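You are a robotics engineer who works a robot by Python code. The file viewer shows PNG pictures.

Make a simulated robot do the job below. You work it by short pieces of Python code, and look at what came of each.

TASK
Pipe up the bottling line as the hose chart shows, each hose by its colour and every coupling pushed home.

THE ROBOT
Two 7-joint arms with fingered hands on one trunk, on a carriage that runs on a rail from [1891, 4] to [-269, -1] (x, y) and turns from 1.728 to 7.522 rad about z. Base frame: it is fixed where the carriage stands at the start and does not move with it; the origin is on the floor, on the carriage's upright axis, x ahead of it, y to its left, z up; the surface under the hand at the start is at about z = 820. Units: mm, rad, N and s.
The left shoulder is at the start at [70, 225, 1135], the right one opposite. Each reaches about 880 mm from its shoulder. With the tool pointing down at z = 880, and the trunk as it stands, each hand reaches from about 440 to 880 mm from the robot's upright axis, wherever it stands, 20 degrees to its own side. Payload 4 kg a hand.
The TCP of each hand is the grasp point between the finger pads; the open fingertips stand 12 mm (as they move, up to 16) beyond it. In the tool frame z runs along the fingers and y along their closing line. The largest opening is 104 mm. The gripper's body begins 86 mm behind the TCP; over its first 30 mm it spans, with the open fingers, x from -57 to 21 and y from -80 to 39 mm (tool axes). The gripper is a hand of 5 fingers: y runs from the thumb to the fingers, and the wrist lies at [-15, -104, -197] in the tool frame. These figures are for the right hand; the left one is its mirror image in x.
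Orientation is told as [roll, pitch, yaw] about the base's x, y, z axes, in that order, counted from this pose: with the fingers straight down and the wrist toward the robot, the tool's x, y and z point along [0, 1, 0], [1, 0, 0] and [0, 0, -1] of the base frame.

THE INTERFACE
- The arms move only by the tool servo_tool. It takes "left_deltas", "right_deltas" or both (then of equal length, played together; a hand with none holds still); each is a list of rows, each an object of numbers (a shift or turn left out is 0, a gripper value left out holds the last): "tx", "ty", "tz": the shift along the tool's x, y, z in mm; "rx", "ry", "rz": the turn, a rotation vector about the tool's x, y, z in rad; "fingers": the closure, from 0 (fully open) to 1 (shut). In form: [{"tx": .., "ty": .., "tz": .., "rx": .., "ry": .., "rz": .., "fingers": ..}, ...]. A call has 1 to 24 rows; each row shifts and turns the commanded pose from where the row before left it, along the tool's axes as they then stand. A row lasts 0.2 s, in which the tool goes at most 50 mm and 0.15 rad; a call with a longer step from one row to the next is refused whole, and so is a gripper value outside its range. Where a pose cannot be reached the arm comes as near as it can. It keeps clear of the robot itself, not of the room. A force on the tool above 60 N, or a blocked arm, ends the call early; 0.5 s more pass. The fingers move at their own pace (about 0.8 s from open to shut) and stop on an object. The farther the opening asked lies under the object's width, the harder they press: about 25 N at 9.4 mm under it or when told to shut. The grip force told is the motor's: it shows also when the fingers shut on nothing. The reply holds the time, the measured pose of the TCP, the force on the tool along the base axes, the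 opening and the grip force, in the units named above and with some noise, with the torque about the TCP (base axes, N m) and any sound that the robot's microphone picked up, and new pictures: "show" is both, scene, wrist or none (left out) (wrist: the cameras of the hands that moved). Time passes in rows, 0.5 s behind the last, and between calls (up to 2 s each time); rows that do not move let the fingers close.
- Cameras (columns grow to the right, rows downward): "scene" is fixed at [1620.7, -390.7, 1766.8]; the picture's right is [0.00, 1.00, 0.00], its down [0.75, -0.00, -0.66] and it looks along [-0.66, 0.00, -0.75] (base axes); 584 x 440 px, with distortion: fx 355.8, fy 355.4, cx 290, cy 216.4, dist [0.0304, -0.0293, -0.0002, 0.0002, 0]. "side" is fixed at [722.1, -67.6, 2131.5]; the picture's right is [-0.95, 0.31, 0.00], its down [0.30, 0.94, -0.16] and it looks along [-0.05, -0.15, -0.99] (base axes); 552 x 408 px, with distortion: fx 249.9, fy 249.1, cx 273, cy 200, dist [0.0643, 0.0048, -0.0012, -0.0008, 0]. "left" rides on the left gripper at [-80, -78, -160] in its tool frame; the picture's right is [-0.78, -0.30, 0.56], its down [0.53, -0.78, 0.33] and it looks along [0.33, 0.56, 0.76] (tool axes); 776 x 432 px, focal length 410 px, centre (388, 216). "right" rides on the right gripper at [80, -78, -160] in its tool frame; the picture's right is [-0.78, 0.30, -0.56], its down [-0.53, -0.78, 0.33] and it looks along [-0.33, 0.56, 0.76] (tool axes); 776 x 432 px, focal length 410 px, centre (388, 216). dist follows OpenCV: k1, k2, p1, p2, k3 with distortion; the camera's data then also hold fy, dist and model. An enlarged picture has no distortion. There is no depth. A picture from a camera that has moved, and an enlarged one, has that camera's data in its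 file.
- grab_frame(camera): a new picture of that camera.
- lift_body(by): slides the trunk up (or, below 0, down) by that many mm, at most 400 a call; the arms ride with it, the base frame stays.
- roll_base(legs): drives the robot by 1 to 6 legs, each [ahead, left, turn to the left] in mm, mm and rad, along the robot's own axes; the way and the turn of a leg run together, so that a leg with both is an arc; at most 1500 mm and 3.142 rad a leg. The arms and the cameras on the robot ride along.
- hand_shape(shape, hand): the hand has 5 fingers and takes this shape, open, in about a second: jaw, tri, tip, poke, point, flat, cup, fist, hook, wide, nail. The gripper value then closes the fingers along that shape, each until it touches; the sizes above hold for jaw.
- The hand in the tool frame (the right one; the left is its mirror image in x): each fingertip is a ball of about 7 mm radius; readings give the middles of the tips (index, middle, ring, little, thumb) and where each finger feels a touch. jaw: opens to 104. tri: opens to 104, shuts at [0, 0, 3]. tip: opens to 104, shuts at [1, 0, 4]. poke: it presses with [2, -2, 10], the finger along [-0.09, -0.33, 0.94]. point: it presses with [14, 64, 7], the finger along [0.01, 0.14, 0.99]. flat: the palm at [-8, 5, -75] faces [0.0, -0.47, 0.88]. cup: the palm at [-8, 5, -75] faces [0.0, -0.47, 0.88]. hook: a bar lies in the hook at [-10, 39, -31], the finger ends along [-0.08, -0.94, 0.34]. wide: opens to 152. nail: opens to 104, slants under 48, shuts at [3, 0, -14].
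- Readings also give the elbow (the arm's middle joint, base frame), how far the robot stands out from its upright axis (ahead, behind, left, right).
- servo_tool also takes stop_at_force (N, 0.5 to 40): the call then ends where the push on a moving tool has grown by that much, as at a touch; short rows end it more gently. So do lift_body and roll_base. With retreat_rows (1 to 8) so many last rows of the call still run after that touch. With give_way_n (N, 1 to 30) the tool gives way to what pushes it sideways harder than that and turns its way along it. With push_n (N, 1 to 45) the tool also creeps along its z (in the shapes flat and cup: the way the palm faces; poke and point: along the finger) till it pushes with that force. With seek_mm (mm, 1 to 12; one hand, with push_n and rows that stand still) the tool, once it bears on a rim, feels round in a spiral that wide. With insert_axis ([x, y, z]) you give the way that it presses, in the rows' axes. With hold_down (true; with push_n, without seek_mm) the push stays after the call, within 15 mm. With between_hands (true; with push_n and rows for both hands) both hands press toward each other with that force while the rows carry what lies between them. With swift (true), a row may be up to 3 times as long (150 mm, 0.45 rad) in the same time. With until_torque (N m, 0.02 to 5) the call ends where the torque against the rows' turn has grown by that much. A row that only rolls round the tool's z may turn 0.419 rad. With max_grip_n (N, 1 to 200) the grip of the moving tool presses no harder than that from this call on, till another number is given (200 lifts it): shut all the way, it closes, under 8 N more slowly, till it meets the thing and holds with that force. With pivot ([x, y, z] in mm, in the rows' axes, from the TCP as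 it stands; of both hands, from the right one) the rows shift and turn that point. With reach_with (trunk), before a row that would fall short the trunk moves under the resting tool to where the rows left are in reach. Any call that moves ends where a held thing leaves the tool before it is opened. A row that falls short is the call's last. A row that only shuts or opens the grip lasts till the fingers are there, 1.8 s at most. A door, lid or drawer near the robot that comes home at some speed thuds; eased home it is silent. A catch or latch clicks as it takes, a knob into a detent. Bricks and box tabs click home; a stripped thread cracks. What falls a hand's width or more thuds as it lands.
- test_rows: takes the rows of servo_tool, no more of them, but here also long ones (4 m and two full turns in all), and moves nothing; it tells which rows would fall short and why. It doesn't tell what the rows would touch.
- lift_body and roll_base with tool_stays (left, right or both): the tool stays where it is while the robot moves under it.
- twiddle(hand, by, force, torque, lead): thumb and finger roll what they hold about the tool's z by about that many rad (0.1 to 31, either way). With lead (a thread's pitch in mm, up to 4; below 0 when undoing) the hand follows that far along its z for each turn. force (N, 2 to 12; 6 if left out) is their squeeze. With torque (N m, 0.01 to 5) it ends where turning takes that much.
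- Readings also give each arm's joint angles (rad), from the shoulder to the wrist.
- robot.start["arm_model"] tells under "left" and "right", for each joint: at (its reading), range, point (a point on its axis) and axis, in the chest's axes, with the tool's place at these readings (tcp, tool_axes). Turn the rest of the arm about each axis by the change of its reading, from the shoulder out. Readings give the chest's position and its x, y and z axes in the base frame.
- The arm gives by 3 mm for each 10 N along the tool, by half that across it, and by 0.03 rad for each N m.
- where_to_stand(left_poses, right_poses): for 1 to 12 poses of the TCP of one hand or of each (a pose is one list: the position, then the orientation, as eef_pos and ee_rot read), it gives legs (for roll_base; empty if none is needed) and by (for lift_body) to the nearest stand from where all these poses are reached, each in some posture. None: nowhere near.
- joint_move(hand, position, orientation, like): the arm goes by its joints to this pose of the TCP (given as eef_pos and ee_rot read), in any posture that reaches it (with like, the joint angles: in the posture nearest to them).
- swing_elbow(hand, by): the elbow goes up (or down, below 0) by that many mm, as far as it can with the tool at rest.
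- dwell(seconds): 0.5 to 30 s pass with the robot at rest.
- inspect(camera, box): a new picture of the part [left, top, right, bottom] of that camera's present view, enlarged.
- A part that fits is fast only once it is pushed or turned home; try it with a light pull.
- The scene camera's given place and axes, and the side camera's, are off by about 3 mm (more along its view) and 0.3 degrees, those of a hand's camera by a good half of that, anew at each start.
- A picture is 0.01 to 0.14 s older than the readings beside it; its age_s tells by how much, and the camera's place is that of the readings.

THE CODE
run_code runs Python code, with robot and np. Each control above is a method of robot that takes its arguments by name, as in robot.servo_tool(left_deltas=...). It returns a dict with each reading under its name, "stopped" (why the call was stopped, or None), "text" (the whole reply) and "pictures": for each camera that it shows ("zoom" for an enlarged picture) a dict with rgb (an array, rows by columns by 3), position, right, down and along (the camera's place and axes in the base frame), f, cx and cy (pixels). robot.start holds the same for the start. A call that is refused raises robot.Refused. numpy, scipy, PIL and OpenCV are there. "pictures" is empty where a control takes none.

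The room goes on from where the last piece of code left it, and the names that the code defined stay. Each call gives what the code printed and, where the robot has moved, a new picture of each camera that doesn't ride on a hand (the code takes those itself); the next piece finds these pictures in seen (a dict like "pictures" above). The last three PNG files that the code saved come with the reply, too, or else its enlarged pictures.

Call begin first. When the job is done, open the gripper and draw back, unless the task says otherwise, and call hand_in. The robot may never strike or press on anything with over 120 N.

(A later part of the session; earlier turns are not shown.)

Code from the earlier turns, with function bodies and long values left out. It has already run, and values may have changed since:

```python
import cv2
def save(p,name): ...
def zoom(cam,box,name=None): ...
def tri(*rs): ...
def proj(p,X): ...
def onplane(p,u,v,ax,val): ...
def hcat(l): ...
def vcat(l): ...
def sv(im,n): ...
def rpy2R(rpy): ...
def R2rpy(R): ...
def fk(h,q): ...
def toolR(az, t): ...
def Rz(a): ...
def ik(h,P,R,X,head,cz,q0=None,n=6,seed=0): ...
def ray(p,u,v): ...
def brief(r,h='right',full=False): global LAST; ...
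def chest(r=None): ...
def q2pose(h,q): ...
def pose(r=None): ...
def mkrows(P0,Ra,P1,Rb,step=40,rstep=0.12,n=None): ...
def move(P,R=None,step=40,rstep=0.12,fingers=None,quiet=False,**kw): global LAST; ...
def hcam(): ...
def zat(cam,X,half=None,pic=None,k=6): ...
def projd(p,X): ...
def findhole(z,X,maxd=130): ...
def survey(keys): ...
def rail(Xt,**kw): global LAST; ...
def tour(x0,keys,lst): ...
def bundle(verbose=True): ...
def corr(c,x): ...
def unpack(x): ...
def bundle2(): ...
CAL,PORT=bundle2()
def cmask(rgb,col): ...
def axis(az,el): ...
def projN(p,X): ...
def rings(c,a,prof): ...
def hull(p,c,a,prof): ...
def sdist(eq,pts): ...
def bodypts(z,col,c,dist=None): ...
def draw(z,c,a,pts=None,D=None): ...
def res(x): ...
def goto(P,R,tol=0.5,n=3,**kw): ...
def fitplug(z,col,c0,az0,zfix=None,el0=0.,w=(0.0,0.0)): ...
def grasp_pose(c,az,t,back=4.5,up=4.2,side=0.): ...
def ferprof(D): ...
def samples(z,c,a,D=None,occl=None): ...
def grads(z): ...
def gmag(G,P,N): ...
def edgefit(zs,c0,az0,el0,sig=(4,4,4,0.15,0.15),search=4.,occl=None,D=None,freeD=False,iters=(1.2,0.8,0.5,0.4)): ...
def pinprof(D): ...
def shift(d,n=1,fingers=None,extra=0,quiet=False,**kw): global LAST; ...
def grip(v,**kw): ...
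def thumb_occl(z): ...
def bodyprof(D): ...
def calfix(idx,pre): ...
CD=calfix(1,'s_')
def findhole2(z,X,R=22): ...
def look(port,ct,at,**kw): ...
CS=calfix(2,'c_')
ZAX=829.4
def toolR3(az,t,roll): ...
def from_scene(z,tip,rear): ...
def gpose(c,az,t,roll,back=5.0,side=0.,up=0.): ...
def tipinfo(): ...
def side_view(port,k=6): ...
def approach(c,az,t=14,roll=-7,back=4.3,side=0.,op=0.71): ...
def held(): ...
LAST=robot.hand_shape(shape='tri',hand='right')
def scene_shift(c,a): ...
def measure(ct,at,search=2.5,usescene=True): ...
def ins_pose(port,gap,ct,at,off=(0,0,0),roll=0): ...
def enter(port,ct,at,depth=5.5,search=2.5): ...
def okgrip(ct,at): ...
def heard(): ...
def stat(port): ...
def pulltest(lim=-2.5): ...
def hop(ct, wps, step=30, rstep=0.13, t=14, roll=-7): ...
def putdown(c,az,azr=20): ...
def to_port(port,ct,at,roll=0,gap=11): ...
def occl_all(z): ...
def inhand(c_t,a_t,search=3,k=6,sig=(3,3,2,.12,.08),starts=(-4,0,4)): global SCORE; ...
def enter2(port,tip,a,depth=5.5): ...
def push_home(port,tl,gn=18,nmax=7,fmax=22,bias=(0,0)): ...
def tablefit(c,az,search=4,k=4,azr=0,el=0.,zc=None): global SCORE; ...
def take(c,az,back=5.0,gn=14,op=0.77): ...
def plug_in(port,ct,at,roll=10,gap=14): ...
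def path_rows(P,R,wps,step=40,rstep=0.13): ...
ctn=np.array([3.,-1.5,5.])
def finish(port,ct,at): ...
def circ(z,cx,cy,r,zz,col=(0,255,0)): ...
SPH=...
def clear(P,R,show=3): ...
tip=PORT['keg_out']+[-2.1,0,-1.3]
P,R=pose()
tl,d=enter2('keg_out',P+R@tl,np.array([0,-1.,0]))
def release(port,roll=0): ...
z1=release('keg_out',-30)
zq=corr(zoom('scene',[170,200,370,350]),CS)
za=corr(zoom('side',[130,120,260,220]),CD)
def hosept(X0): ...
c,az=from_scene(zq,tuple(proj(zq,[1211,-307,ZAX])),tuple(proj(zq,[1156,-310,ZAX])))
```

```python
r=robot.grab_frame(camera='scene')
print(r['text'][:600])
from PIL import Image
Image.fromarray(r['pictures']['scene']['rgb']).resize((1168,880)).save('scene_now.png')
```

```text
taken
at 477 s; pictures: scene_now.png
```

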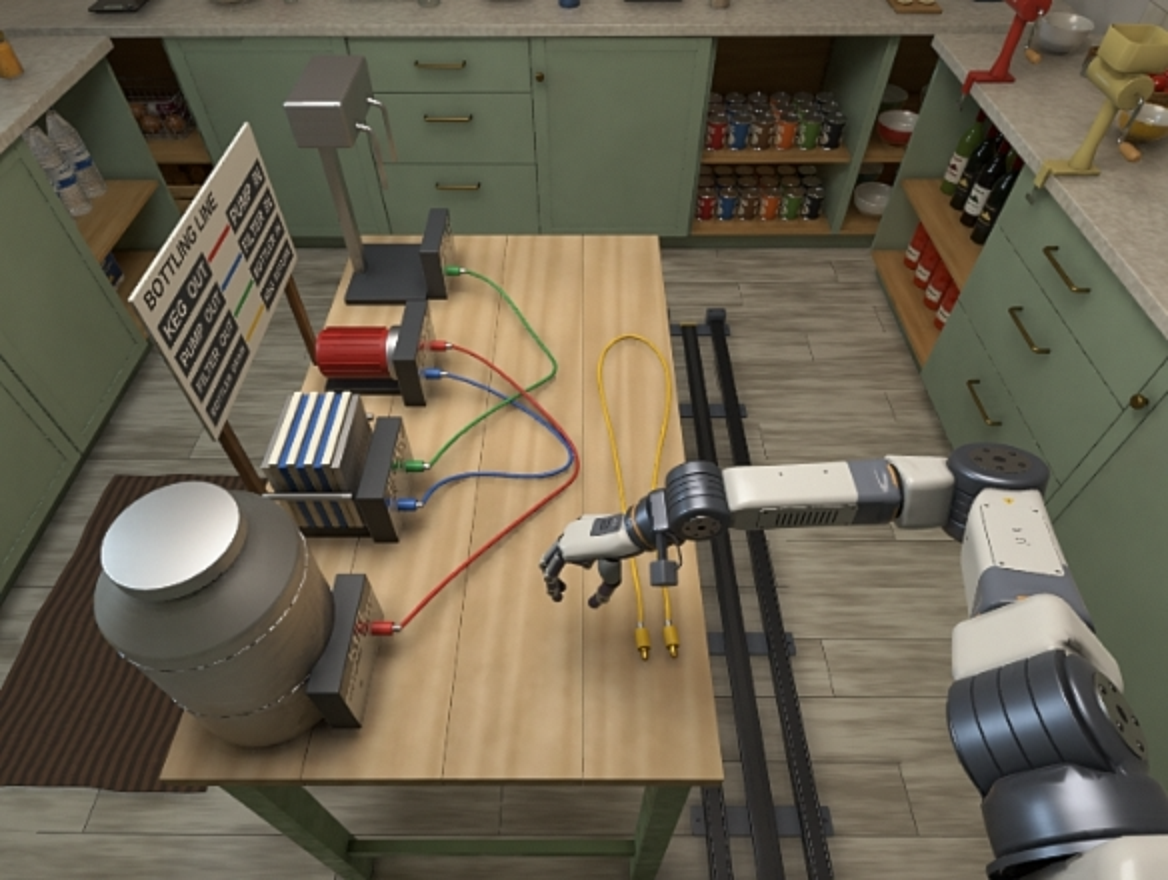

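```python
G,RG=gpose(c,az,14,-7,4.3,0.5)
P,R=pose()
rows=path_rows(P,R,[(G+[0,0,70],RG),(G+[0,0,30],RG),(G,RG)])
print(len(rows));print(robot.test_rows(right_deltas=rows)['text'])
for X in (1600,1640,1672,1700,1735):
    for cz in (1180,1241,1300):
        o=ik('right',G,RG,X,-1.565,cz,q0=LAST['right_joint angles'],n=3)
        print(X,cz,[(round(m,2),np.round(q,2).tolist(),np.round(e).tolist()) for m,q,e in o[:1]])
```

```text
5
every row is in reach
right fingertips at the last pose, as now bent (base frame): [[1186.0, -332.0, 834.0], [1169.0, -334.0, 830.0], [1138.0, -299.0, 879.0], [1125.0, -297.0, 883.0], [1175.0, -286.0, 827.0]]
1600 1180 [(np.float64(0.33), [-0.56, 0.35, 0.87, 2.19, 1.22, -1.33, -0.38], [1244.0, 85.0, 907.0])]
1600 1241 [(np.float64(0.45), [-0.55, 0.27, 0.79, 2.06, 1.17, -1.23, -0.53], [1269.0, 85.0, 958.0])]
1600 1300 [(np.float64(0.6), [-0.55, 0.25, 0.7, 1.91, 1.18, -1.1, -0.66], [1277.0, 85.0, 1014.0])]
1640 1180 [(np.float64(0.44), [-0.55, 0.41, 0.92, 2.07, 1.29, -1.35, -0.45], [1265.0, 76.0, 913.0])]
1640 1241 [(np.float64(0.56), [-0.52, 0.34, 0.85, 1.95, 1.24, -1.26, -0.6], [1288.0, 73.0, 960.0])]
1640 1300 [(np.float64(0.71), [0.0, 1.65, -1.23, 1.8, 1.4, 0.43, 0.23], [1075.0, -80.0, 1307.0])]
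1672 1180 [(np.float64(0.55), [-0.53, 0.46, 0.96, 1.97, 1.34, -1.36, -0.5], [1280.0, 68.0, 918.0])]
1672 1241 [(np.float64(0.66), [0.07, 1.82, -1.27, 1.85, 1.2, 0.46, 0.5], [1113.0, -75.0, 1307.0])]
1672 1300 [(np.float64(0.8), [-0.0, 1.65, -1.23, 1.71, 1.2, 0.46, 0.45], [1107.0, -80.0, 1309.0])]
1700 1180 [(np.float64(0.63), [-0.52, 0.51, 0.98, 1.87, 1.38, -1.37, -0.55], [1293.0, 61.0, 925.0])]
1700 1241 [(np.float64(0.75), [0.05, 1.82, -1.27, 1.76, 1.06, 0.5, 0.66], [1141.0, -76.0, 1306.0])]
1700 1300 [(np.float64(0.9), [-0.01, 1.65, -1.23, 1.62, 1.05, 0.5, 0.61], [1135.0, -80.0, 1308.0])]
1735 1180 [(np.float64(0.63), [-0.5, 0.58, 1.0, 1.75, 1.42, -1.38, -0.62], [1309.0, 51.0, 934.0])]
1735 1241 [(np.float64(0.76), [0.04, 1.8, -1.26, 1.64, 0.91, 0.57, 0.83], [1175.0, -77.0, 1300.0])]
1735 1300 [(np.float64(0.93), [-0.01, 1.63, -1.22, 1.49, 0.89, 0.56, 0.8], [1170.0, -80.0, 1302.0])]
at 477 s; pictures: scene, side
```

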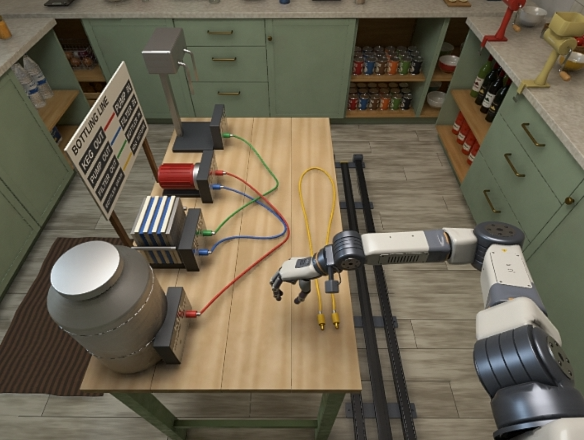

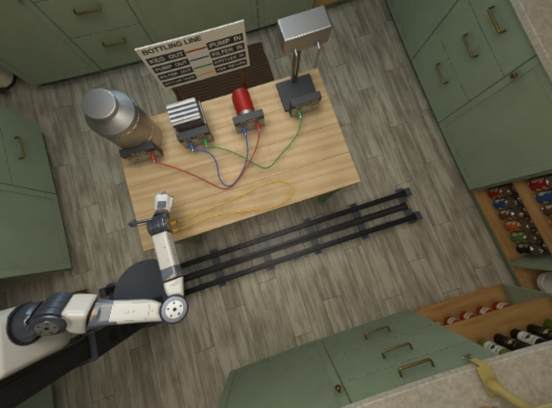

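```python
r=move(G+[0,0,70],RG,fingers=0.73)
r=move(G+[0,0,32],RG)
c,az,im=tablefit(c,az,search=4,azr=10)
sv(hcat([im,hcam()['rgb']]),'a.png')
```

```text
t 478.5 stop None pos [1175.3 -306.9  902.5] rot [0.241, -0.13, -1.514] F [-0.2, -0.3, -0.4] mF None M [-0.04, 0.02, 0.02] w 27.7 g 0.1
    right joints allow a turn about the tool's z of: [2.793, -2.967]
    q [-0.843, 0.684, 0.881, 1.979, 1.536, -1.004, -0.436] elbow [1222.9, 116.1, 1064.9] err [ 0.75 -2.74  0.57]
t 479.2 stop None pos [1177.4 -312.5  865.6] rot [0.252, -0.121, -1.515] F [0.8, -0.8, 0.5] mF None M [-0.01, 0.01, -0.02] w 27.8 g 0.1
    right joints allow a turn about the tool's z of: [1.92, -2.793]
    q [-0.796, 0.674, 0.778, 1.904, 1.515, -0.958, -0.496] elbow [1224.9, 108.6, 1054.1] err [-1.35  2.86 -0.53]
  table plug [1184.66 -308.62  828.98] [4.64 0.41] rel TCP fwd 7.5 right -3.3 up -36.6 score 1.00
at 479 s; pictures: scene, side, a.png
```

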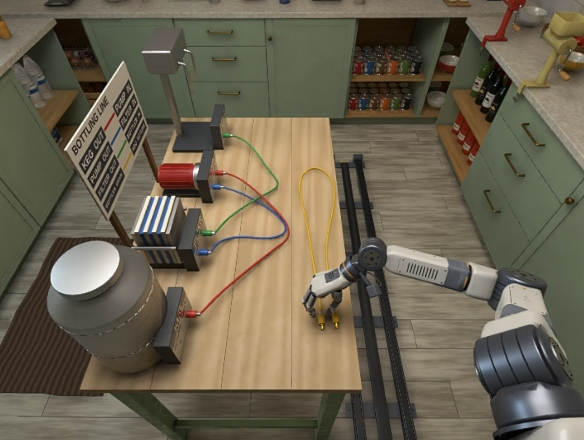

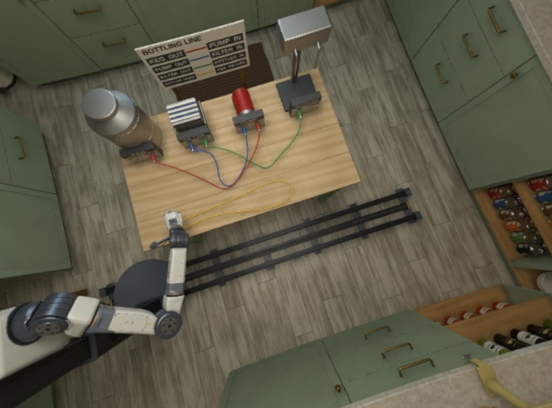

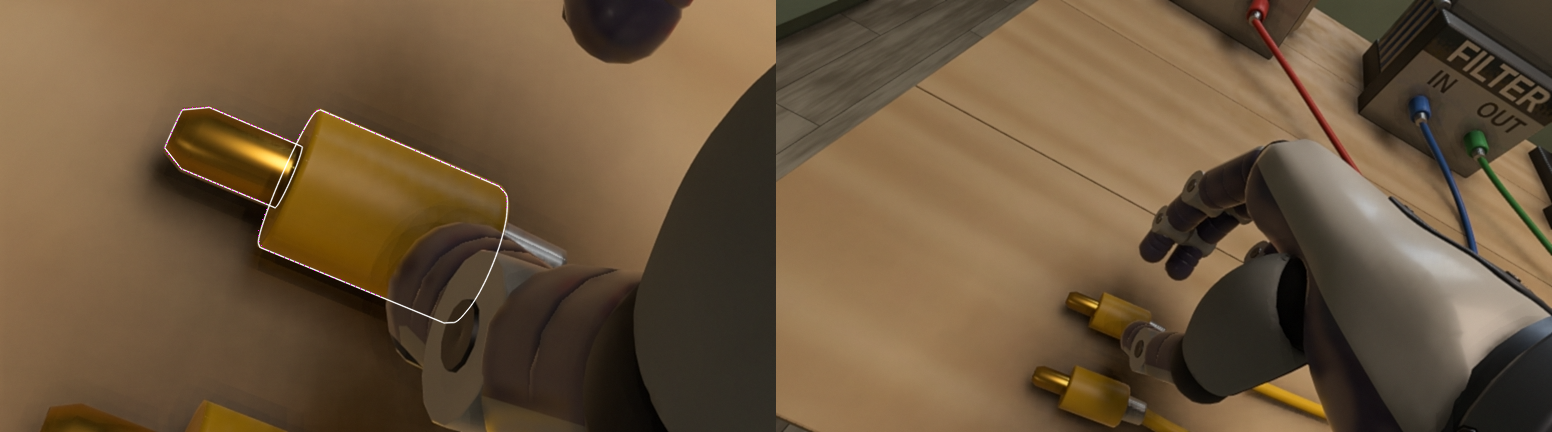

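```python
c,az=approach(c,az,side=0.5,op=0.73)
P,R=pose()
ct0=R.T@(np.r_[c[:2],ZAX]-P)
# test the hop
Pg=P+[0,0,-10]
wps=[]
for x,y,h,a in [(1184,-309,25,4),(1165,-400,55,-15),(1130,-520,60,-38),(1095,-610,55,-52),(1085,-640,25,-55),(1085,-640,0,-55)]:
    Rn=toolR3(np.radians(a),14,-7);Pn=np.array([x,y,0])-Rn@ctn;Pn[2]=Pg[2]+h;wps.append((Pn,Rn));print(clear(Pn,Rn))
rows=path_rows(P,R,wps,30);print(len(rows));print(robot.test_rows(right_deltas=rows)['text'])
```

```text
t 479.8 stop None pos [1178.4 -309.7  861.6] rot [0.237, -0.118, -1.492] F [0.1, -0.4, -0.3] mF None M [0.03, -0.02, 0.01] w 27.8 g 0.1
    right joints allow a turn about the tool's z of: [1.92, -2.793]
    q [-0.801, 0.67, 0.775, 1.911, 1.513, -0.958, -0.517] elbow [1224.1, 108.2, 1054.3] err [2.03 0.04 1.47]
  table plug [1184.06 -308.83  828.5 ] [4.77 0.47] rel TCP fwd 5.7 right -0.4 up -33.1 score 1.00
t 481.0 stop None pos [1181.5 -309.5  843.8] rot [0.247, -0.12, -1.484] F [-0.4, 0.0, -0.3] mF None M [0.01, 0.02, -0.03] w 27.8 g 0.0
    right joints allow a turn about the tool's z of: [1.92, -2.793]
    q [-0.775, 0.66, 0.731, 1.869, 1.522, -0.946, -0.565] elbow [1225.6, 108.0, 1048.6] err [-1.67 -0.38 -0.73]
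  table plug [1184.94 -309.62  828.83] [4.76 0.59] rel TCP fwd 3.4 right 0.4 up -15.0 score 1.00
[(310.0, 'mpip', 'p1223'), (313.8, 'ipip', 'p1223'), (320.2, 'rpip', 'p1223')]
[(225.1, 'ipip', 'p1223'), (227.6, 'mpip', 'p1223'), (233.5, 'idip', 'p1223')]
[(121.0, 'ipip', 'p1223'), (123.3, 'idip', 'p1223'), (129.2, 'itip', 'p1223')]
[(45.5, 'ipip', 'p943'), (49.5, 'mpip', 'p943'), (54.7, 'idip', 'p943')]
[(18.5, 'ipip', 'p943'), (20.2, 'mpip', 'p943'), (29.2, 'idip', 'p943')]
[(18.5, 'ipip', 'p943'), (20.2, 'mpip', 'p943'), (29.2, 'idip', 'p943')]
17
every row is in reach
right fingertips at the last pose, as now bent (base frame): [[1068.0, -656.0, 836.0], [1058.0, -643.0, 832.0], [1070.0, -599.0, 882.0], [1063.0, -587.0, 885.0], [1099.0, -625.0, 830.0]]
at 481 s; pictures: scene, side, a.png
```

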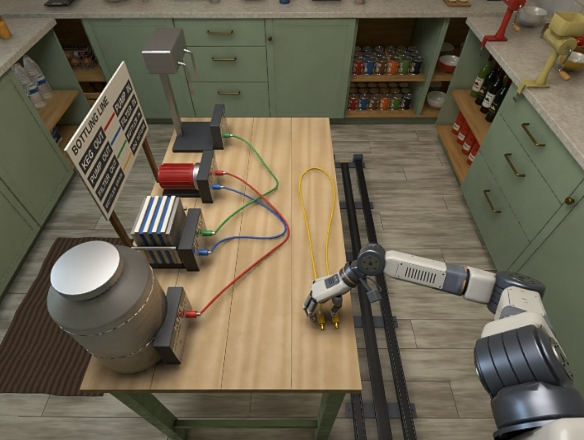

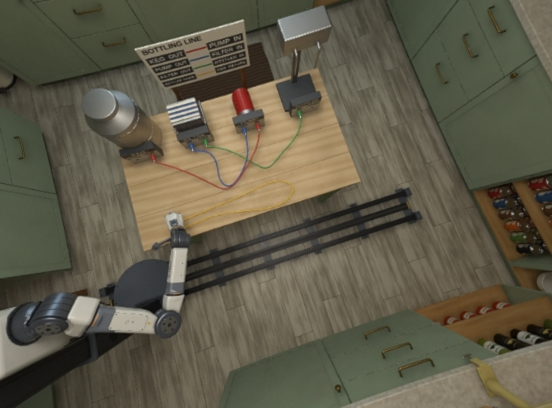

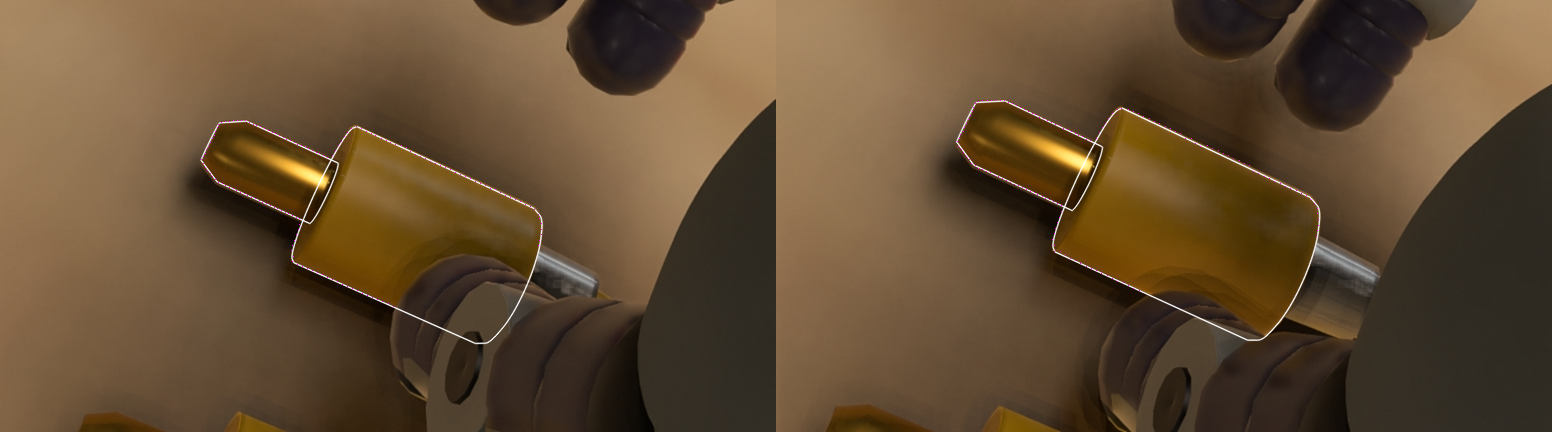

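```python
ct,at=take(c,az,back=4.5,gn=13)
if okgrip(ct,at) and held():
    hop(ct,[(1184,-311,22,4),(1165,-400,50,-15),(1130,-520,58,-38),(1098,-612,52,-52),(1091,-643,25,-55),(1091,-643,5,-55)])
    print(held())
    try:
        c,az,im=putdown([1091,-643],-55)
        sv(im,'c.png')
    except Exception as e: print('ERR',e)
```

```text
t 481.8 stop None pos [1181.4 -309.5  844. ] rot [0.247, -0.12, -1.484] F [-0.4, 0.2, 0.1] mF [-0.03, -0.01, 0.25] M [-0.02, -0.05, -0.01] w 22.3 g 0.0
    right joints allow a turn about the tool's z of: [1.92, -2.793]
    tips [[8.6, 18.7, 4.5], [-8.6, 17.1, 4.0], [0.0, -16.0, 1.8]]
t 483.8 stop stopped in row 8 (right hand): the force on the tool changed by as much as was asked; the commanded pose now lies on the row's line, as far along as the tool got pos [1181.8 -309.3  834.8] rot [0.245, -0.12, -1.484] F [0.9, -0.2, 1.3] mF [-0.46, 2.02, 5.3] M [0.03, 0.0, -0.02] w 25.3 g 0.1
    right_touch: [-, -, -, -, [-5.8, -21.8, 12.3]]
    right joints allow a turn about the tool's z of: [1.92, -2.793]
    stopped in row 8 (right hand): the force on the tool changed by as much as was asked; the commanded pose now lies on the row's line, as far along as the tool got
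    tips z (idx,mid,thumb) [834.78 830.9  829.03] touch [None, None, None, None, [-5.8, -21.8, 12.3]]
  table plug [1183.86 -309.12  828.86] [4.56 0.46] rel TCP fwd 2.1 right -0.0 up -5.9 score 1.00
  table plug [1184.85 -309.54  829.1 ] [4.65 0.69] rel TCP fwd 6.3 right 0.5 up -5.3 score 1.00
  table plug [1184.39 -309.63  828.79] [4.53 0.62] rel TCP fwd 4.6 right -0.1 up -6.6 score 1.00
t 486.4 stop None pos [1179.6 -310.2  834.1] rot [0.247, -0.12, -1.484] F [-0.2, 0.3, -0.7] mF [-0.25, 0.07, 0.73] M [0.02, 0.03, -0.02] w 16.9 g 13.4
    right_touch: [[10.0, 10.6, 4.4], [-8.5, 10.0, 3.1], -, -, [-0.1, -8.3, 2.6]]
    right joints allow a turn about the tool's z of: [1.92, -2.793]
    tips [[8.8, 14.6, 3.9], [-8.0, 15.1, 3.1], [0.7, -13.1, 1.4]]
    tips z (idx,mid,thumb) [834.23 830.98 831.35] touch [[10.0, 10.6, 4.4], [-8.5, 10.0, 3.1], None, None, [-0.1, -8.3, 2.6]]
  plug c [1185.18 -311.88  829.61] az,el [ 4.6  -0.43] tool c [4.1  1.61 5.9 ] pitch/yaw in tool 14.6 0.3 tip [1215.09 -309.48  829.39] score 0.97
  grip: fwd 5.5 down 4.7
t 490.3 stop None pos [1091.6 -637.3  839. ] rot [0.24, -0.123, -2.529] F [-0.1, 0.1, -0.5] mF None M [0.01, 0.01, 0.0] w 15.6 g 12.8
    right_touch: [[8.2, 10.5, 5.0], [-8.1, 10.2, 3.1], -, -, [-0.3, -7.6, 3.3]]
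    right joints allow a turn about the tool's z of: [1.222, -1.396]
True
t 492.4 stop None pos [1090.1 -637.1  836.2] rot [0.24, -0.122, -2.529] F [-0.7, 0.0, -0.2] mF [-0.06, 0.09, -0.02] M [-0.03, 0.0, 0.01] w 40.5 g 0.0
    right joints allow a turn about the tool's z of: [1.222, -1.396]
    tips [[8.4, 25.9, 4.5], [-8.0, 27.2, 3.9], [0.0, -27.6, 2.4]]
  table plug [1093.   -640.47  828.56] [-54.34   0.07] rel TCP fwd 3.1 right -1.1 up -39.5 score 1.00
at 493 s; pictures: scene, side, b.png, c.png
```

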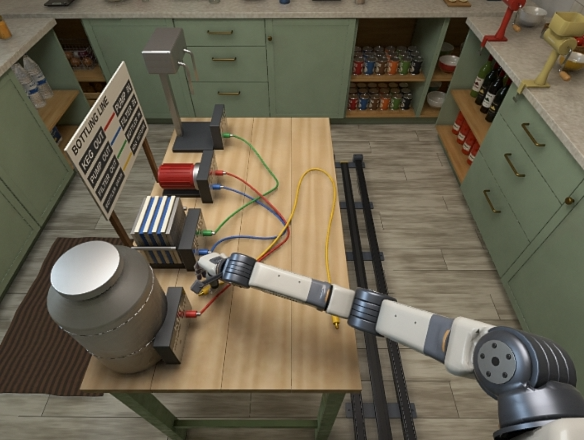

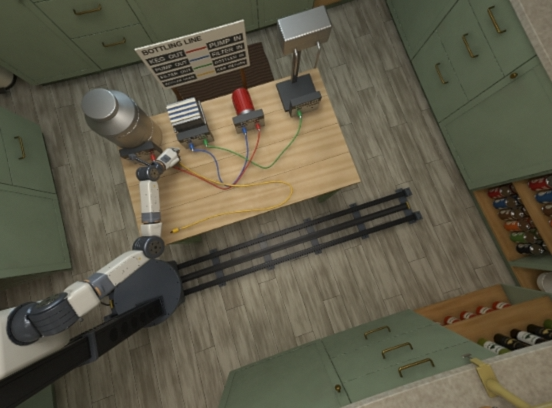

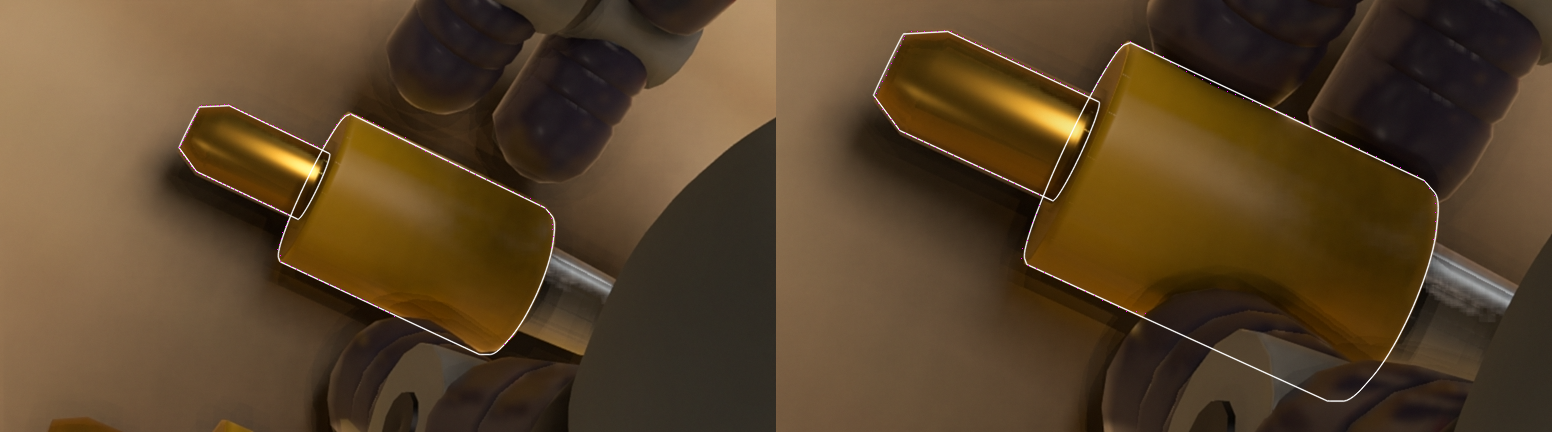

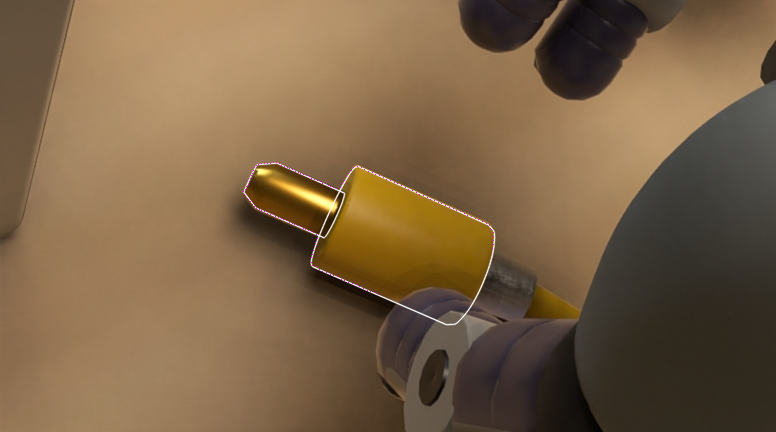

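```python
cy1,azy1=c.copy(),az
shift([0,15,55],n=2,quiet=True)
c=np.array([1184,-269,ZAX]);az=np.radians(3)
G,RG=gpose(c,az,14,-7,4.3,0)
P,R=pose()
rows=path_rows(P,R,[(np.array([1150,-450,925]),toolR3(np.radians(-20),14,-7)),(G+[0,0,70],RG)])
t=robot.test_rows(right_deltas=rows+path_rows(G+[0,0,70],RG,[(G,RG)]))['text'];print(t)
if t.startswith('every'):
    r=brief(robot.servo_tool(right_deltas=rows));print(r['right_joint angles'],r['right_elbow'])
    r=move(G+[0,0,36],RG,fingers=0.71)
    c,az,im=tablefit(c,az,search=8,azr=10,k=3)
    sv(hcat([im,hcam()['rgb']]),'a.png')
```

```text
every row is in reach
right fingertips at the last pose, as now bent (base frame): [[1189.0, -296.0, 835.0], [1174.0, -298.0, 831.0], [1141.0, -259.0, 879.0], [1129.0, -258.0, 883.0], [1179.0, -243.0, 827.0]]
t 496.8 stop None pos [1177.5 -271.1  903.4] rot [0.246, -0.127, -1.52] F [-0.5, -0.3, 0.5] mF None M [0.02, 0.02, 0.02] w 40.6 g 0.0
    right joints allow a turn about the tool's z of: [1.745, -2.967]
[-0.819, 0.534, 0.976, 2.026, 1.522, -1.143, -0.504] [1256.9, 133.6, 1038.8]
t 497.5 stop None pos [1182.3 -269.7  868.1] rot [0.248, -0.117, -1.521] F [-0.3, -1.1, 0.8] mF None M [0.02, -0.02, 0.0] w 33.0 g 0.1
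    right joints allow a turn about the tool's z of: [1.92, -2.967]
    q [-0.794, 0.504, 0.897, 1.974, 1.485, -1.103, -0.565] elbow [1267.8, 131.5, 1031.3] err [-2.58  0.27  0.97]
  table plug [1180.47 -269.51  828.45] [4.89 0.33] rel TCP fwd -1.8 right -0.3 up -39.6 score 1.00
at 498 s; pictures: scene, side, a.png
```

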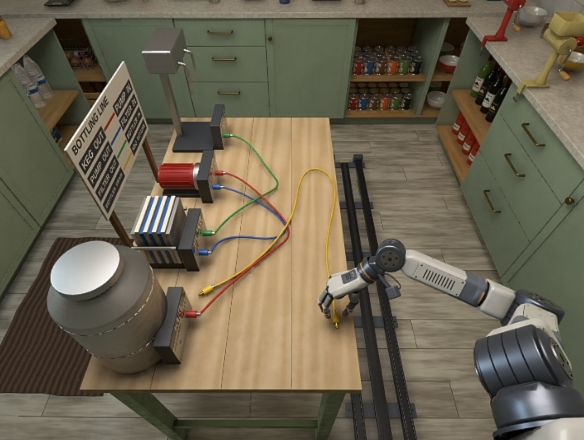

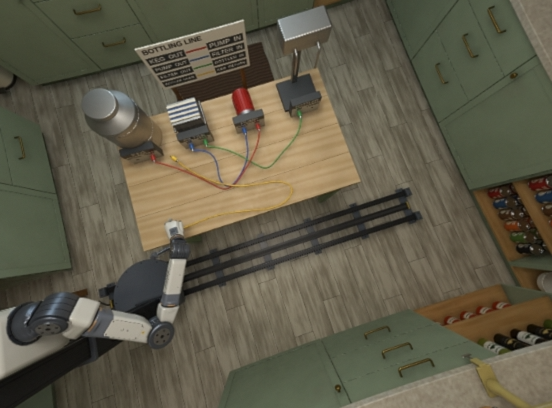

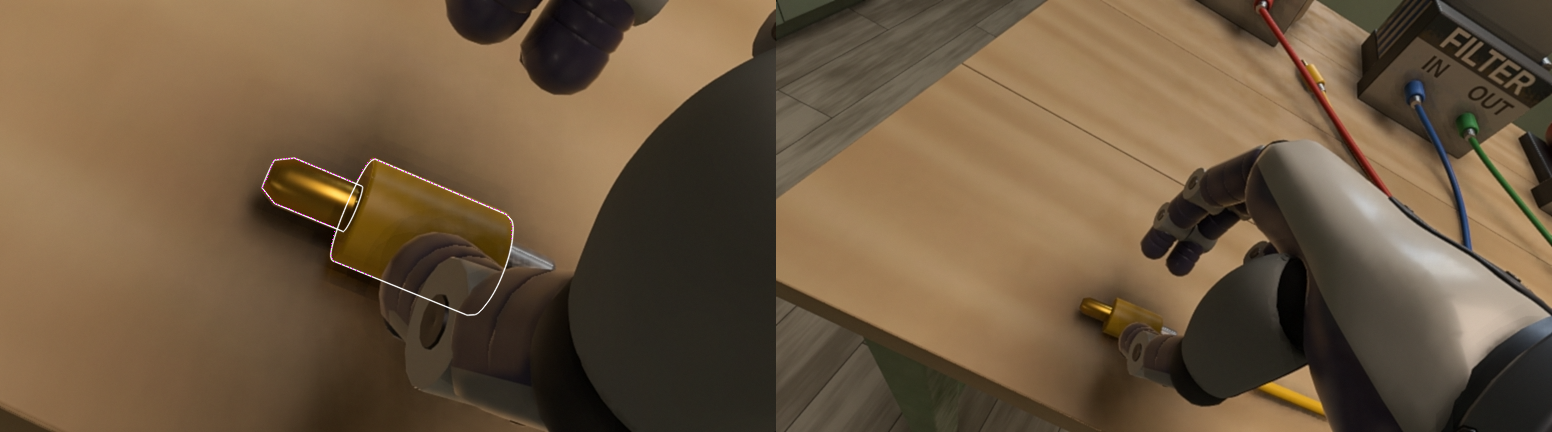

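```python
print(SPH)
ctx=np.array([4.1,0.5,6.0]);atx=np.array([np.cos(np.radians(14.6)),0,np.sin(np.radians(14.6))])
G,RG=gpose(c,az,14,-7,4.3,0)
P,R=pose()
for roll in (-20,-15,-7,0,10):
    Pe,Re=ins_pose('keg_ret',-16,ctx,atx,roll=roll);Pg,Rg=ins_pose('keg_ret',15,ctx,atx,roll=roll)
    print(roll,clear(Pe,Re,4))
    rows=path_rows(P,R,[(G,RG),(G+[0,-3,25],RG),(np.array([1215,-440,880]),toolR3(np.radians(-45),14,-7)),(Pg+[0,40,6],Rg),(Pg,Rg),(Pe,Re)])
    print(len(rows),robot.test_rows(right_deltas=rows)['text'][:300])
    for X in (1672,1700,1730):
        o=ik('right',Pe,Re,X,-1.565,1241,q0=[-0.2,1.0,0.75,1.2,0.5,-0.7,0.9],n=4)
        print('   ',X,[(round(m,2),np.round(q,2).tolist(),np.round(e).tolist()) for m,q,e in o[:2]])
```

```text
{'itip': (9, 22, 4, 9), 'idip': (10, 36, -14, 10), 'ipip': (11, 48, -38, 11), 'imcp': (12, 35, -80, 13), 'mpip': (-8, 50, -38, 11), 'rpip': (-27, 38, -40, 11), 'lpip': (-43, 32, -45, 11), 'ttip': (0, -22, 3, 9), 'tip2': (0, -32, -18, 11), 'thenar': (2, -32, -60, 22), 'palm': (-12, -15, -105, 36), 'wr': (-15, -70, -150, 40), 'wj': (-15, -104, -197, 55), 'cam': (85, -86, -171, 24), 'boom': (45, -80, -165, 10)}
-20 [(0.7, 'itip', 'p1223'), (3.3, 'idip', 'p1223'), (7.4, 'ipip', 'p1223'), (9.7, 'ttip', 'p1223')]
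19 every row is in reach
right fingertips at the last pose, as now bent (base frame): [[1242.0, -665.0, 877.0], [1240.0, -650.0, 873.0], [1287.0, -618.0, 913.0], [1289.0, -605.0, 915.0], [1284.0, -657.0, 860.0]]
    1672 [(np.float64(0.49), [0.59, 0.13, -0.12, 1.17, 2.31, 1.52, -1.53], [1408.0, -276.0, 972.0]), (np.float64(0.48), [0.59, 0.08, -0.04, 1.17, -0.9, -1.48, 1.58], [1424.0, -276.0, 970.0])]
    1700 [(np.float64(0.52), [0.59, 0.12, -0.02, 1.16, 2.27, 1.44, -1.58], [1436.0, -276.0, 971.0]), (np.float64(0.51), [0.59, 0.11, 0.0, 1.16, -0.89, -1.43, 1.55], [1440.0, -276.0, 971.0])]
    1730 [(np.float64(0.54), [0.6, 0.14, 0.05, 1.14, -0.87, -1.38, 1.53], [1458.0, -277.0, 974.0]), (np.float64(0.44), [1.4, 0.65, -2.06, 1.14, -2.42, 1.46, -0.66], [1317.0, -349.0, 1184.0])]
-15 [(0.7, 'itip', 'p1223'), (3.3, 'idip', 'p1223'), (7.4, 'ipip', 'p1223'), (9.7, 'ttip', 'p1223')]
19 every row is in reach
right fingertips at the last pose, as now bent (base frame): [[1241.0, -665.0, 875.0], [1240.0, -650.0, 871.0], [1283.0, -618.0, 915.0], [1284.0, -605.0, 918.0], [1285.0, -657.0, 862.0]]
    1672 [(np.float64(0.49), [0.59, 0.08, -0.01, 1.2, -0.82, -1.49, 1.54], [1420.0, -278.0, 971.0]), (np.float64(0.44), [1.36, 0.62, -1.92, 1.2, -2.42, 1.54, -0.66], [1267.0, -352.0, 1175.0])]
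    1700 [(np.float64(0.54), [0.6, 0.15, -0.02, 1.18, -0.76, -1.47, 1.53], [1427.0, -277.0, 974.0]), (np.float64(0.5), [1.42, 0.64, -2.03, 1.18, -2.36, 1.46, -0.65], [1287.0, -350.0, 1189.0])]
    1730 [(np.float64(0.55), [0.61, 0.15, 0.08, 1.16, -0.79, -1.39, 1.48], [1456.0, -280.0, 976.0]), (np.float64(0.47), [1.4, 0.69, -2.0, 1.16, -2.39, 1.42, -0.7], [1304.0, -341.0, 1187.0])]
-7 [(0.7, 'itip', 'p1223'), (3.3, 'idip', 'p1223'), (7.4, 'ipip', 'p1223'), (9.7, 'ttip', 'p1223')]
19 every row is in reach
right fingertips at the last pose, as now bent (base frame): [[1240.0, -665.0, 872.0], [1239.0, -650.0, 868.0], [1275.0, -618.0, 918.0], [1277.0, -606.0, 920.0], [1285.0, -657.0, 865.0]]
    1672 [(np.float64(0.57), [1.42, 0.67, -1.96, 1.23, -2.29, 1.42, -0.67], [1252.0, -346.0, 1192.0]), (np.float64(0.43), [0.62, 0.03, 0.15, 1.23, 2.36, 1.46, -1.71], [1435.0, -284.0, 975.0])]
    1700 [(np.float64(0.55), [1.41, 0.71, -1.94, 1.21, -2.31, 1.39, -0.71], [1268.0, -337.0, 1190.0]), (np.float64(0.52), [0.62, 0.12, 0.1, 1.21, -0.68, -1.47, 1.44], [1433.0, -283.0, 978.0])]
    1730 [(np.float64(0.53), [1.39, 0.76, -1.91, 1.18, -2.33, 1.34, -0.76], [1287.0, -327.0, 1188.0]), (np.float64(0.52), [0.62, 0.27, -0.03, 1.18, -0.51, -1.49, 1.51], [1417.0, -280.0, 986.0])]
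0 [(0.7, 'itip', 'p1223'), (3.3, 'idip', 'p1223'), (7.4, 'ipip', 'p1223'), (9.7, 'ttip', 'p1223')]
19 every row is in reach
right fingertips at the last pose, as now bent (base frame): [[1239.0, -665.0, 869.0], [1239.0, -650.0, 865.0], [1269.0, -618.0, 919.0], [1270.0, -606.0, 922.0], [1285.0, -657.0, 868.0]]
    1672 [(np.float64(0.48), [1.26, 0.75, -1.63, 1.24, -2.38, 1.44, -0.8], [1232.0, -322.0, 1161.0]), (np.float64(0.36), [0.66, 0.39, -0.31, 1.24, -0.17, -1.64, 1.71], [1326.0, -281.0, 1001.0])]
    1700 [(np.float64(0.41), [1.18, 0.78, -1.49, 1.21, -2.45, 1.44, -0.89], [1251.0, -309.0, 1146.0]), (np.float64(0.41), [0.65, 0.41, -0.27, 1.21, -0.17, -1.6, 1.67], [1346.0, -278.0, 1004.0])]
    1730 [(np.float64(0.49), [1.26, 0.82, -1.63, 1.17, -2.37, 1.35, -0.9], [1272.0, -307.0, 1165.0]), (np.float64(0.46), [0.66, 0.45, -0.24, 1.17, -0.14, -1.55, 1.63], [1363.0, -277.0, 1010.0])]
10 [(0.7, 'itip', 'p1223'), (3.3, 'idip', 'p1223'), (7.4, 'ipip', 'p1223'), (9.7, 'ttip', 'p1223')]
19 every row is in reach
right fingertips at the last pose, as now bent (base frame): [[1239.0, -665.0, 865.0], [1239.0, -650.0, 861.0], [1260.0, -618.0, 919.0], [1260.0, -606.0, 922.0], [1284.0, -657.0, 872.0]]
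    1672 [(np.float64(0.66), [1.44, 0.79, -1.89, 1.23, 1.06, -1.23, 2.34], [1221.0, -322.0, 1201.0]), (np.float64(0.48), [1.11, 0.8, -1.31, 1.23, -2.38, 1.42, -0.95], [1219.0, -300.0, 1133.0])]
    1700 [(np.float64(0.71), [1.41, 0.82, -1.85, 1.19, 1.05, -1.2, 2.28], [1240.0, -314.0, 1197.0]), (np.float64(0.48), [0.82, 0.7, -0.73, 1.19, 0.44, -1.53, 1.93], [1268.0, -280.0, 1069.0])]
    1730 [(np.float64(0.75), [1.39, 0.85, -1.81, 1.14, 1.05, -1.18, 2.2], [1263.0, -306.0, 1193.0]), (np.float64(0.53), [1.12, 0.86, -1.33, 1.14, -2.33, 1.32, -1.06], [1263.0, -289.0, 1142.0])]
at 498 s; pictures: scene, side
```

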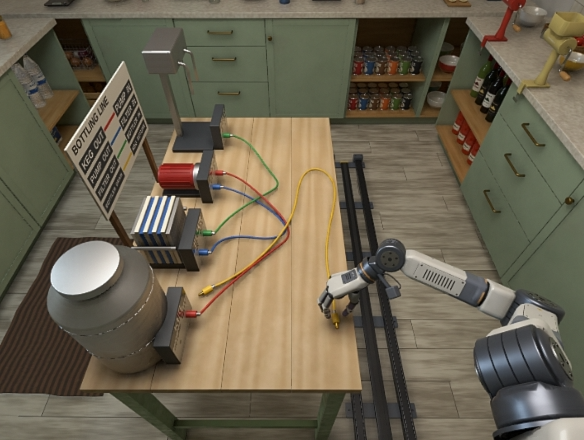

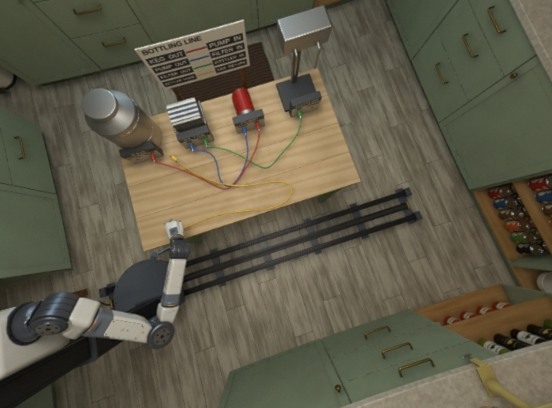

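```python
c,az=approach(c,az,side=0.3,op=0.72)
Pe,Re=ins_pose('keg_ret',-16,ctx,atx,roll=-15);print([o for o in clear(Pe,Re,60) if o[2]=='keg'][:3])
```

```text
t 498.3 stop None pos [1175.6 -270.5  863.6] rot [0.236, -0.128, -1.479] F [-0.5, 0.3, -0.8] mF None M [0.01, 0.02, 0.0] w 30.1 g 0.0
    right joints allow a turn about the tool's z of: [1.92, -2.793]
    q [-0.782, 0.517, 0.895, 1.932, 1.518, -1.114, -0.641] elbow [1263.4, 128.9, 1030.4] err [ 0.63  0.12 -0.53]
  table plug [1179.31 -270.07  828.43] [4.88 0.3 ] rel TCP fwd 3.7 right -0.1 up -35.2 score 1.00
t 499.5 stop None pos [1172.9 -269.9  842.7] rot [0.247, -0.12, -1.49] F [-0.9, -0.3, 0.2] mF None M [-0.01, -0.02, -0.05] w 30.5 g 0.0
    right joints allow a turn about the tool's z of: [1.92, -2.793]
    q [-0.761, 0.508, 0.855, 1.887, 1.506, -1.094, -0.67] elbow [1270.6, 127.1, 1021.1] err [ 2.17 -1.03  0.37]
  table plug [1181.61 -270.21  829.08] [5.08 0.74] rel TCP fwd 8.6 right 1.1 up -13.6 score 1.00
[(25.2, 'itip', 'keg'), (26.9, 'idip', 'keg'), (30.7, 'ipip', 'keg')]
at 500 s; pictures: scene, side, a.png
```

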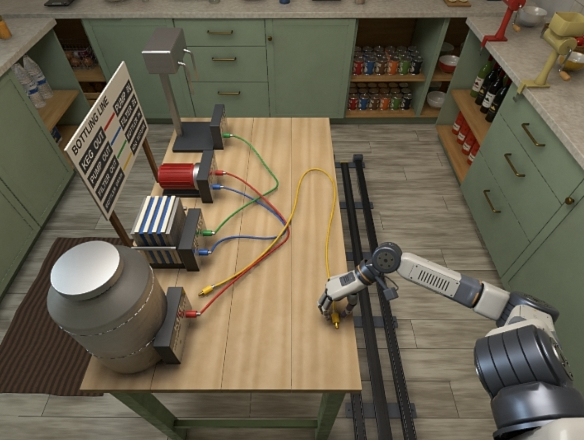

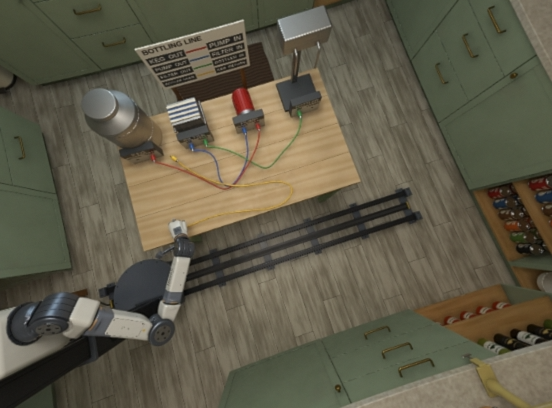

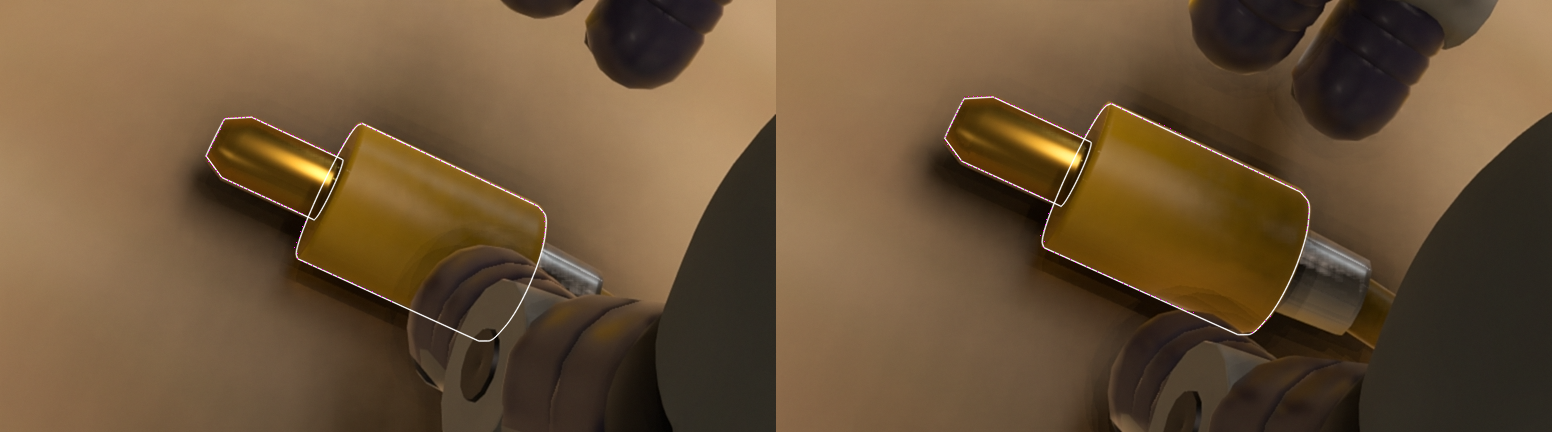

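```python
ct,at=take(c,az,back=4.5,gn=13)
if okgrip(ct,at) and held():
    P,R=pose();Pg,Rg=ins_pose('keg_ret',15,ct,at,roll=-15)
    rows=path_rows(P,R,[(P+[0,-8,20],R),(np.array([1215,-440,868]),toolR3(np.radians(-45),14,-8)),(Pg+[0,40,3],Rg),(Pg,Rg)],step=36,rstep=0.13)
    print(len(rows))
    r=brief(robot.servo_tool(right_deltas=rows));print(r['right_joint angles'],r['right_elbow'])
    if held() and not r['stopped']:
        ct,at,tip,a,tl=finish('keg_ret',ct,at)
```

```text
table plug [1181.82 -270.21  828.94] [4.93 0.73] rel TCP fwd 5.1 right 0.5 up -14.0 score 0.98
t 501.0 stop None pos [1176.6 -269.9  842.7] rot [0.246, -0.123, -1.489] F [-0.3, 1.2, -0.3] mF [0.21, 0.13, 0.44] M [0.0, -0.04, 0.01] w 22.5 g 0.1
    right joints allow a turn about the tool's z of: [1.92, -2.793]
    tips [[7.9, 19.6, 5.1], [-9.5, 19.3, 3.4], [0.1, -19.1, 2.9]]
    tips z (idx,mid,thumb) [834.39 830.87 829.39] touch [None, None, None, None, [-4.8, -19.9, 10.9]]
  table plug [1181.7  -269.21  828.32] [4.92 0.23] rel TCP fwd 3.7 right -0.5 up -6.2 score 0.99
  table plug [1181.46 -269.22  828.18] [4.94 0.33] rel TCP fwd 3.3 right -0.4 up -6.2 score 1.00
  table plug [1182.14 -269.77  828.5 ] [4.79 0.47] rel TCP fwd 6.5 right -0.2 up -6.1 score 1.00
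  table plug [1182.27 -270.15  829.01] [5.15 0.73] rel TCP fwd 5.1 right 0.8 up -7.2 score 0.99
t 505.3 stop None pos [1177.1 -270.2  834.1] rot [0.244, -0.122, -1.489] F [0.0, 1.2, 1.7] mF [-0.73, 0.64, 3.73] M [0.05, 0.02, 0.05] w 14.3 g 13.1
    right_touch: [[8.7, 8.5, 5.0], [-7.7, 8.6, 2.4], -, -, [-2.4, -11.9, 6.9]]
    right joints allow a turn about the tool's z of: [1.92, -2.793]
    tips [[8.7, 14.2, 3.5], [-8.4, 14.1, 3.6], [0.2, -14.3, 2.2]]
    tips z (idx,mid,thumb) [834.54 830.33 830.29] touch [[8.7, 8.5, 5.0], [-7.7, 8.6, 2.4], None, None, [-2.4, -11.9, 6.9]]
  plug c [1181.18 -268.98  828.97] az,el [ 5.88 -0.15] tool c [ 2.84 -1.5   5.84] pitch/yaw in tool 14.0 -1.2 tip [1211.02 -265.91  828.89] score 0.93
  grip: fwd 4.2 down 5.0
17
t 509.3 stop None pos [1261.7 -628.5  868.4] rot [0.24, -0.256, 3.125] F [-0.4, 0.5, -0.6] mF None M [-0.02, 0.02, 0.01] w 14.0 g 12.6
    right_touch: [[8.4, 8.8, 4.3], [-9.3, 10.6, 4.4], -, -, [-0.9, -8.9, 4.1]]
    right joints allow a turn about the tool's z of: [1.745, -4.712]
[0.539, 0.171, -0.138, 1.299, -0.693, -1.609, 1.585] [1389.3, -254.5, 965.2]
  plug c [1261.58 -630.84  862.27] az,el [-87.45   3.63] tool c [ 0.86 -1.48  6.34] pitch/yaw in tool 9.3 -2.5 tip [1262.91 -660.75  864.17] score 1.00
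  plug c [1261.62 -630.84  862.31] az,el [-87.41   3.75] tool c [ 0.87 -1.5   6.29] pitch/yaw in tool 9.2 -2.5 tip [1262.97 -660.74  864.27] score 1.00
  scene shift [ 0.4  -1.29  0.22] score 0.52 -> tip [1263.64 -661.65  865.16]
  grip: fwd 1.9 down 6.1
  residual [-1.26  1.24 -0.45]
  residual [1.12 0.15 0.09]
t 513.0 stop None pos [1259.8 -649.1  870.9] rot [0.183, -0.257, 3.093] F [-0.9, 3.5, 0.0] mF [0.46, 2.43, 0.32] M [0.02, -0.01, 0.02] w 13.0 g 12.6
    right_touch: [[8.4, 8.0, 4.9], [-8.0, 9.2, 3.8], -, -, [-1.0, -8.5, 3.8]]
    right joints allow a turn about the tool's z of: [0.873, -3.491]
  tip now [-1.02 -4.35  1.91]
  push tip [-0.91 -6.75 -0.32] F [-0.1   8.3   1.83] w 12.4 g 18.1 []
  push tip [ 0.76 -8.95  1.48] F [-0.4   7.79  2.74] w 13.3 g 17.8 []
  push tip [ -0.03 -11.     2.19] F [ 0.49 13.67  3.41] w 13.5 g 18.2 []
  push tip [  0.39 -15.72   1.41] F [ 0.33 16.34  5.34] w 12.8 g 17.7 []
  push tip [  0.93 -18.92   3.71] F [-0.09 17.54  6.03] w 12.7 g 18.2 []
  push tip [  0.34 -19.53   2.94] F [ 0.92 22.13  8.02] w 12.7 g 18.4 []
at 519 s; pictures: scene, side, b.png, c.png, a.png
```

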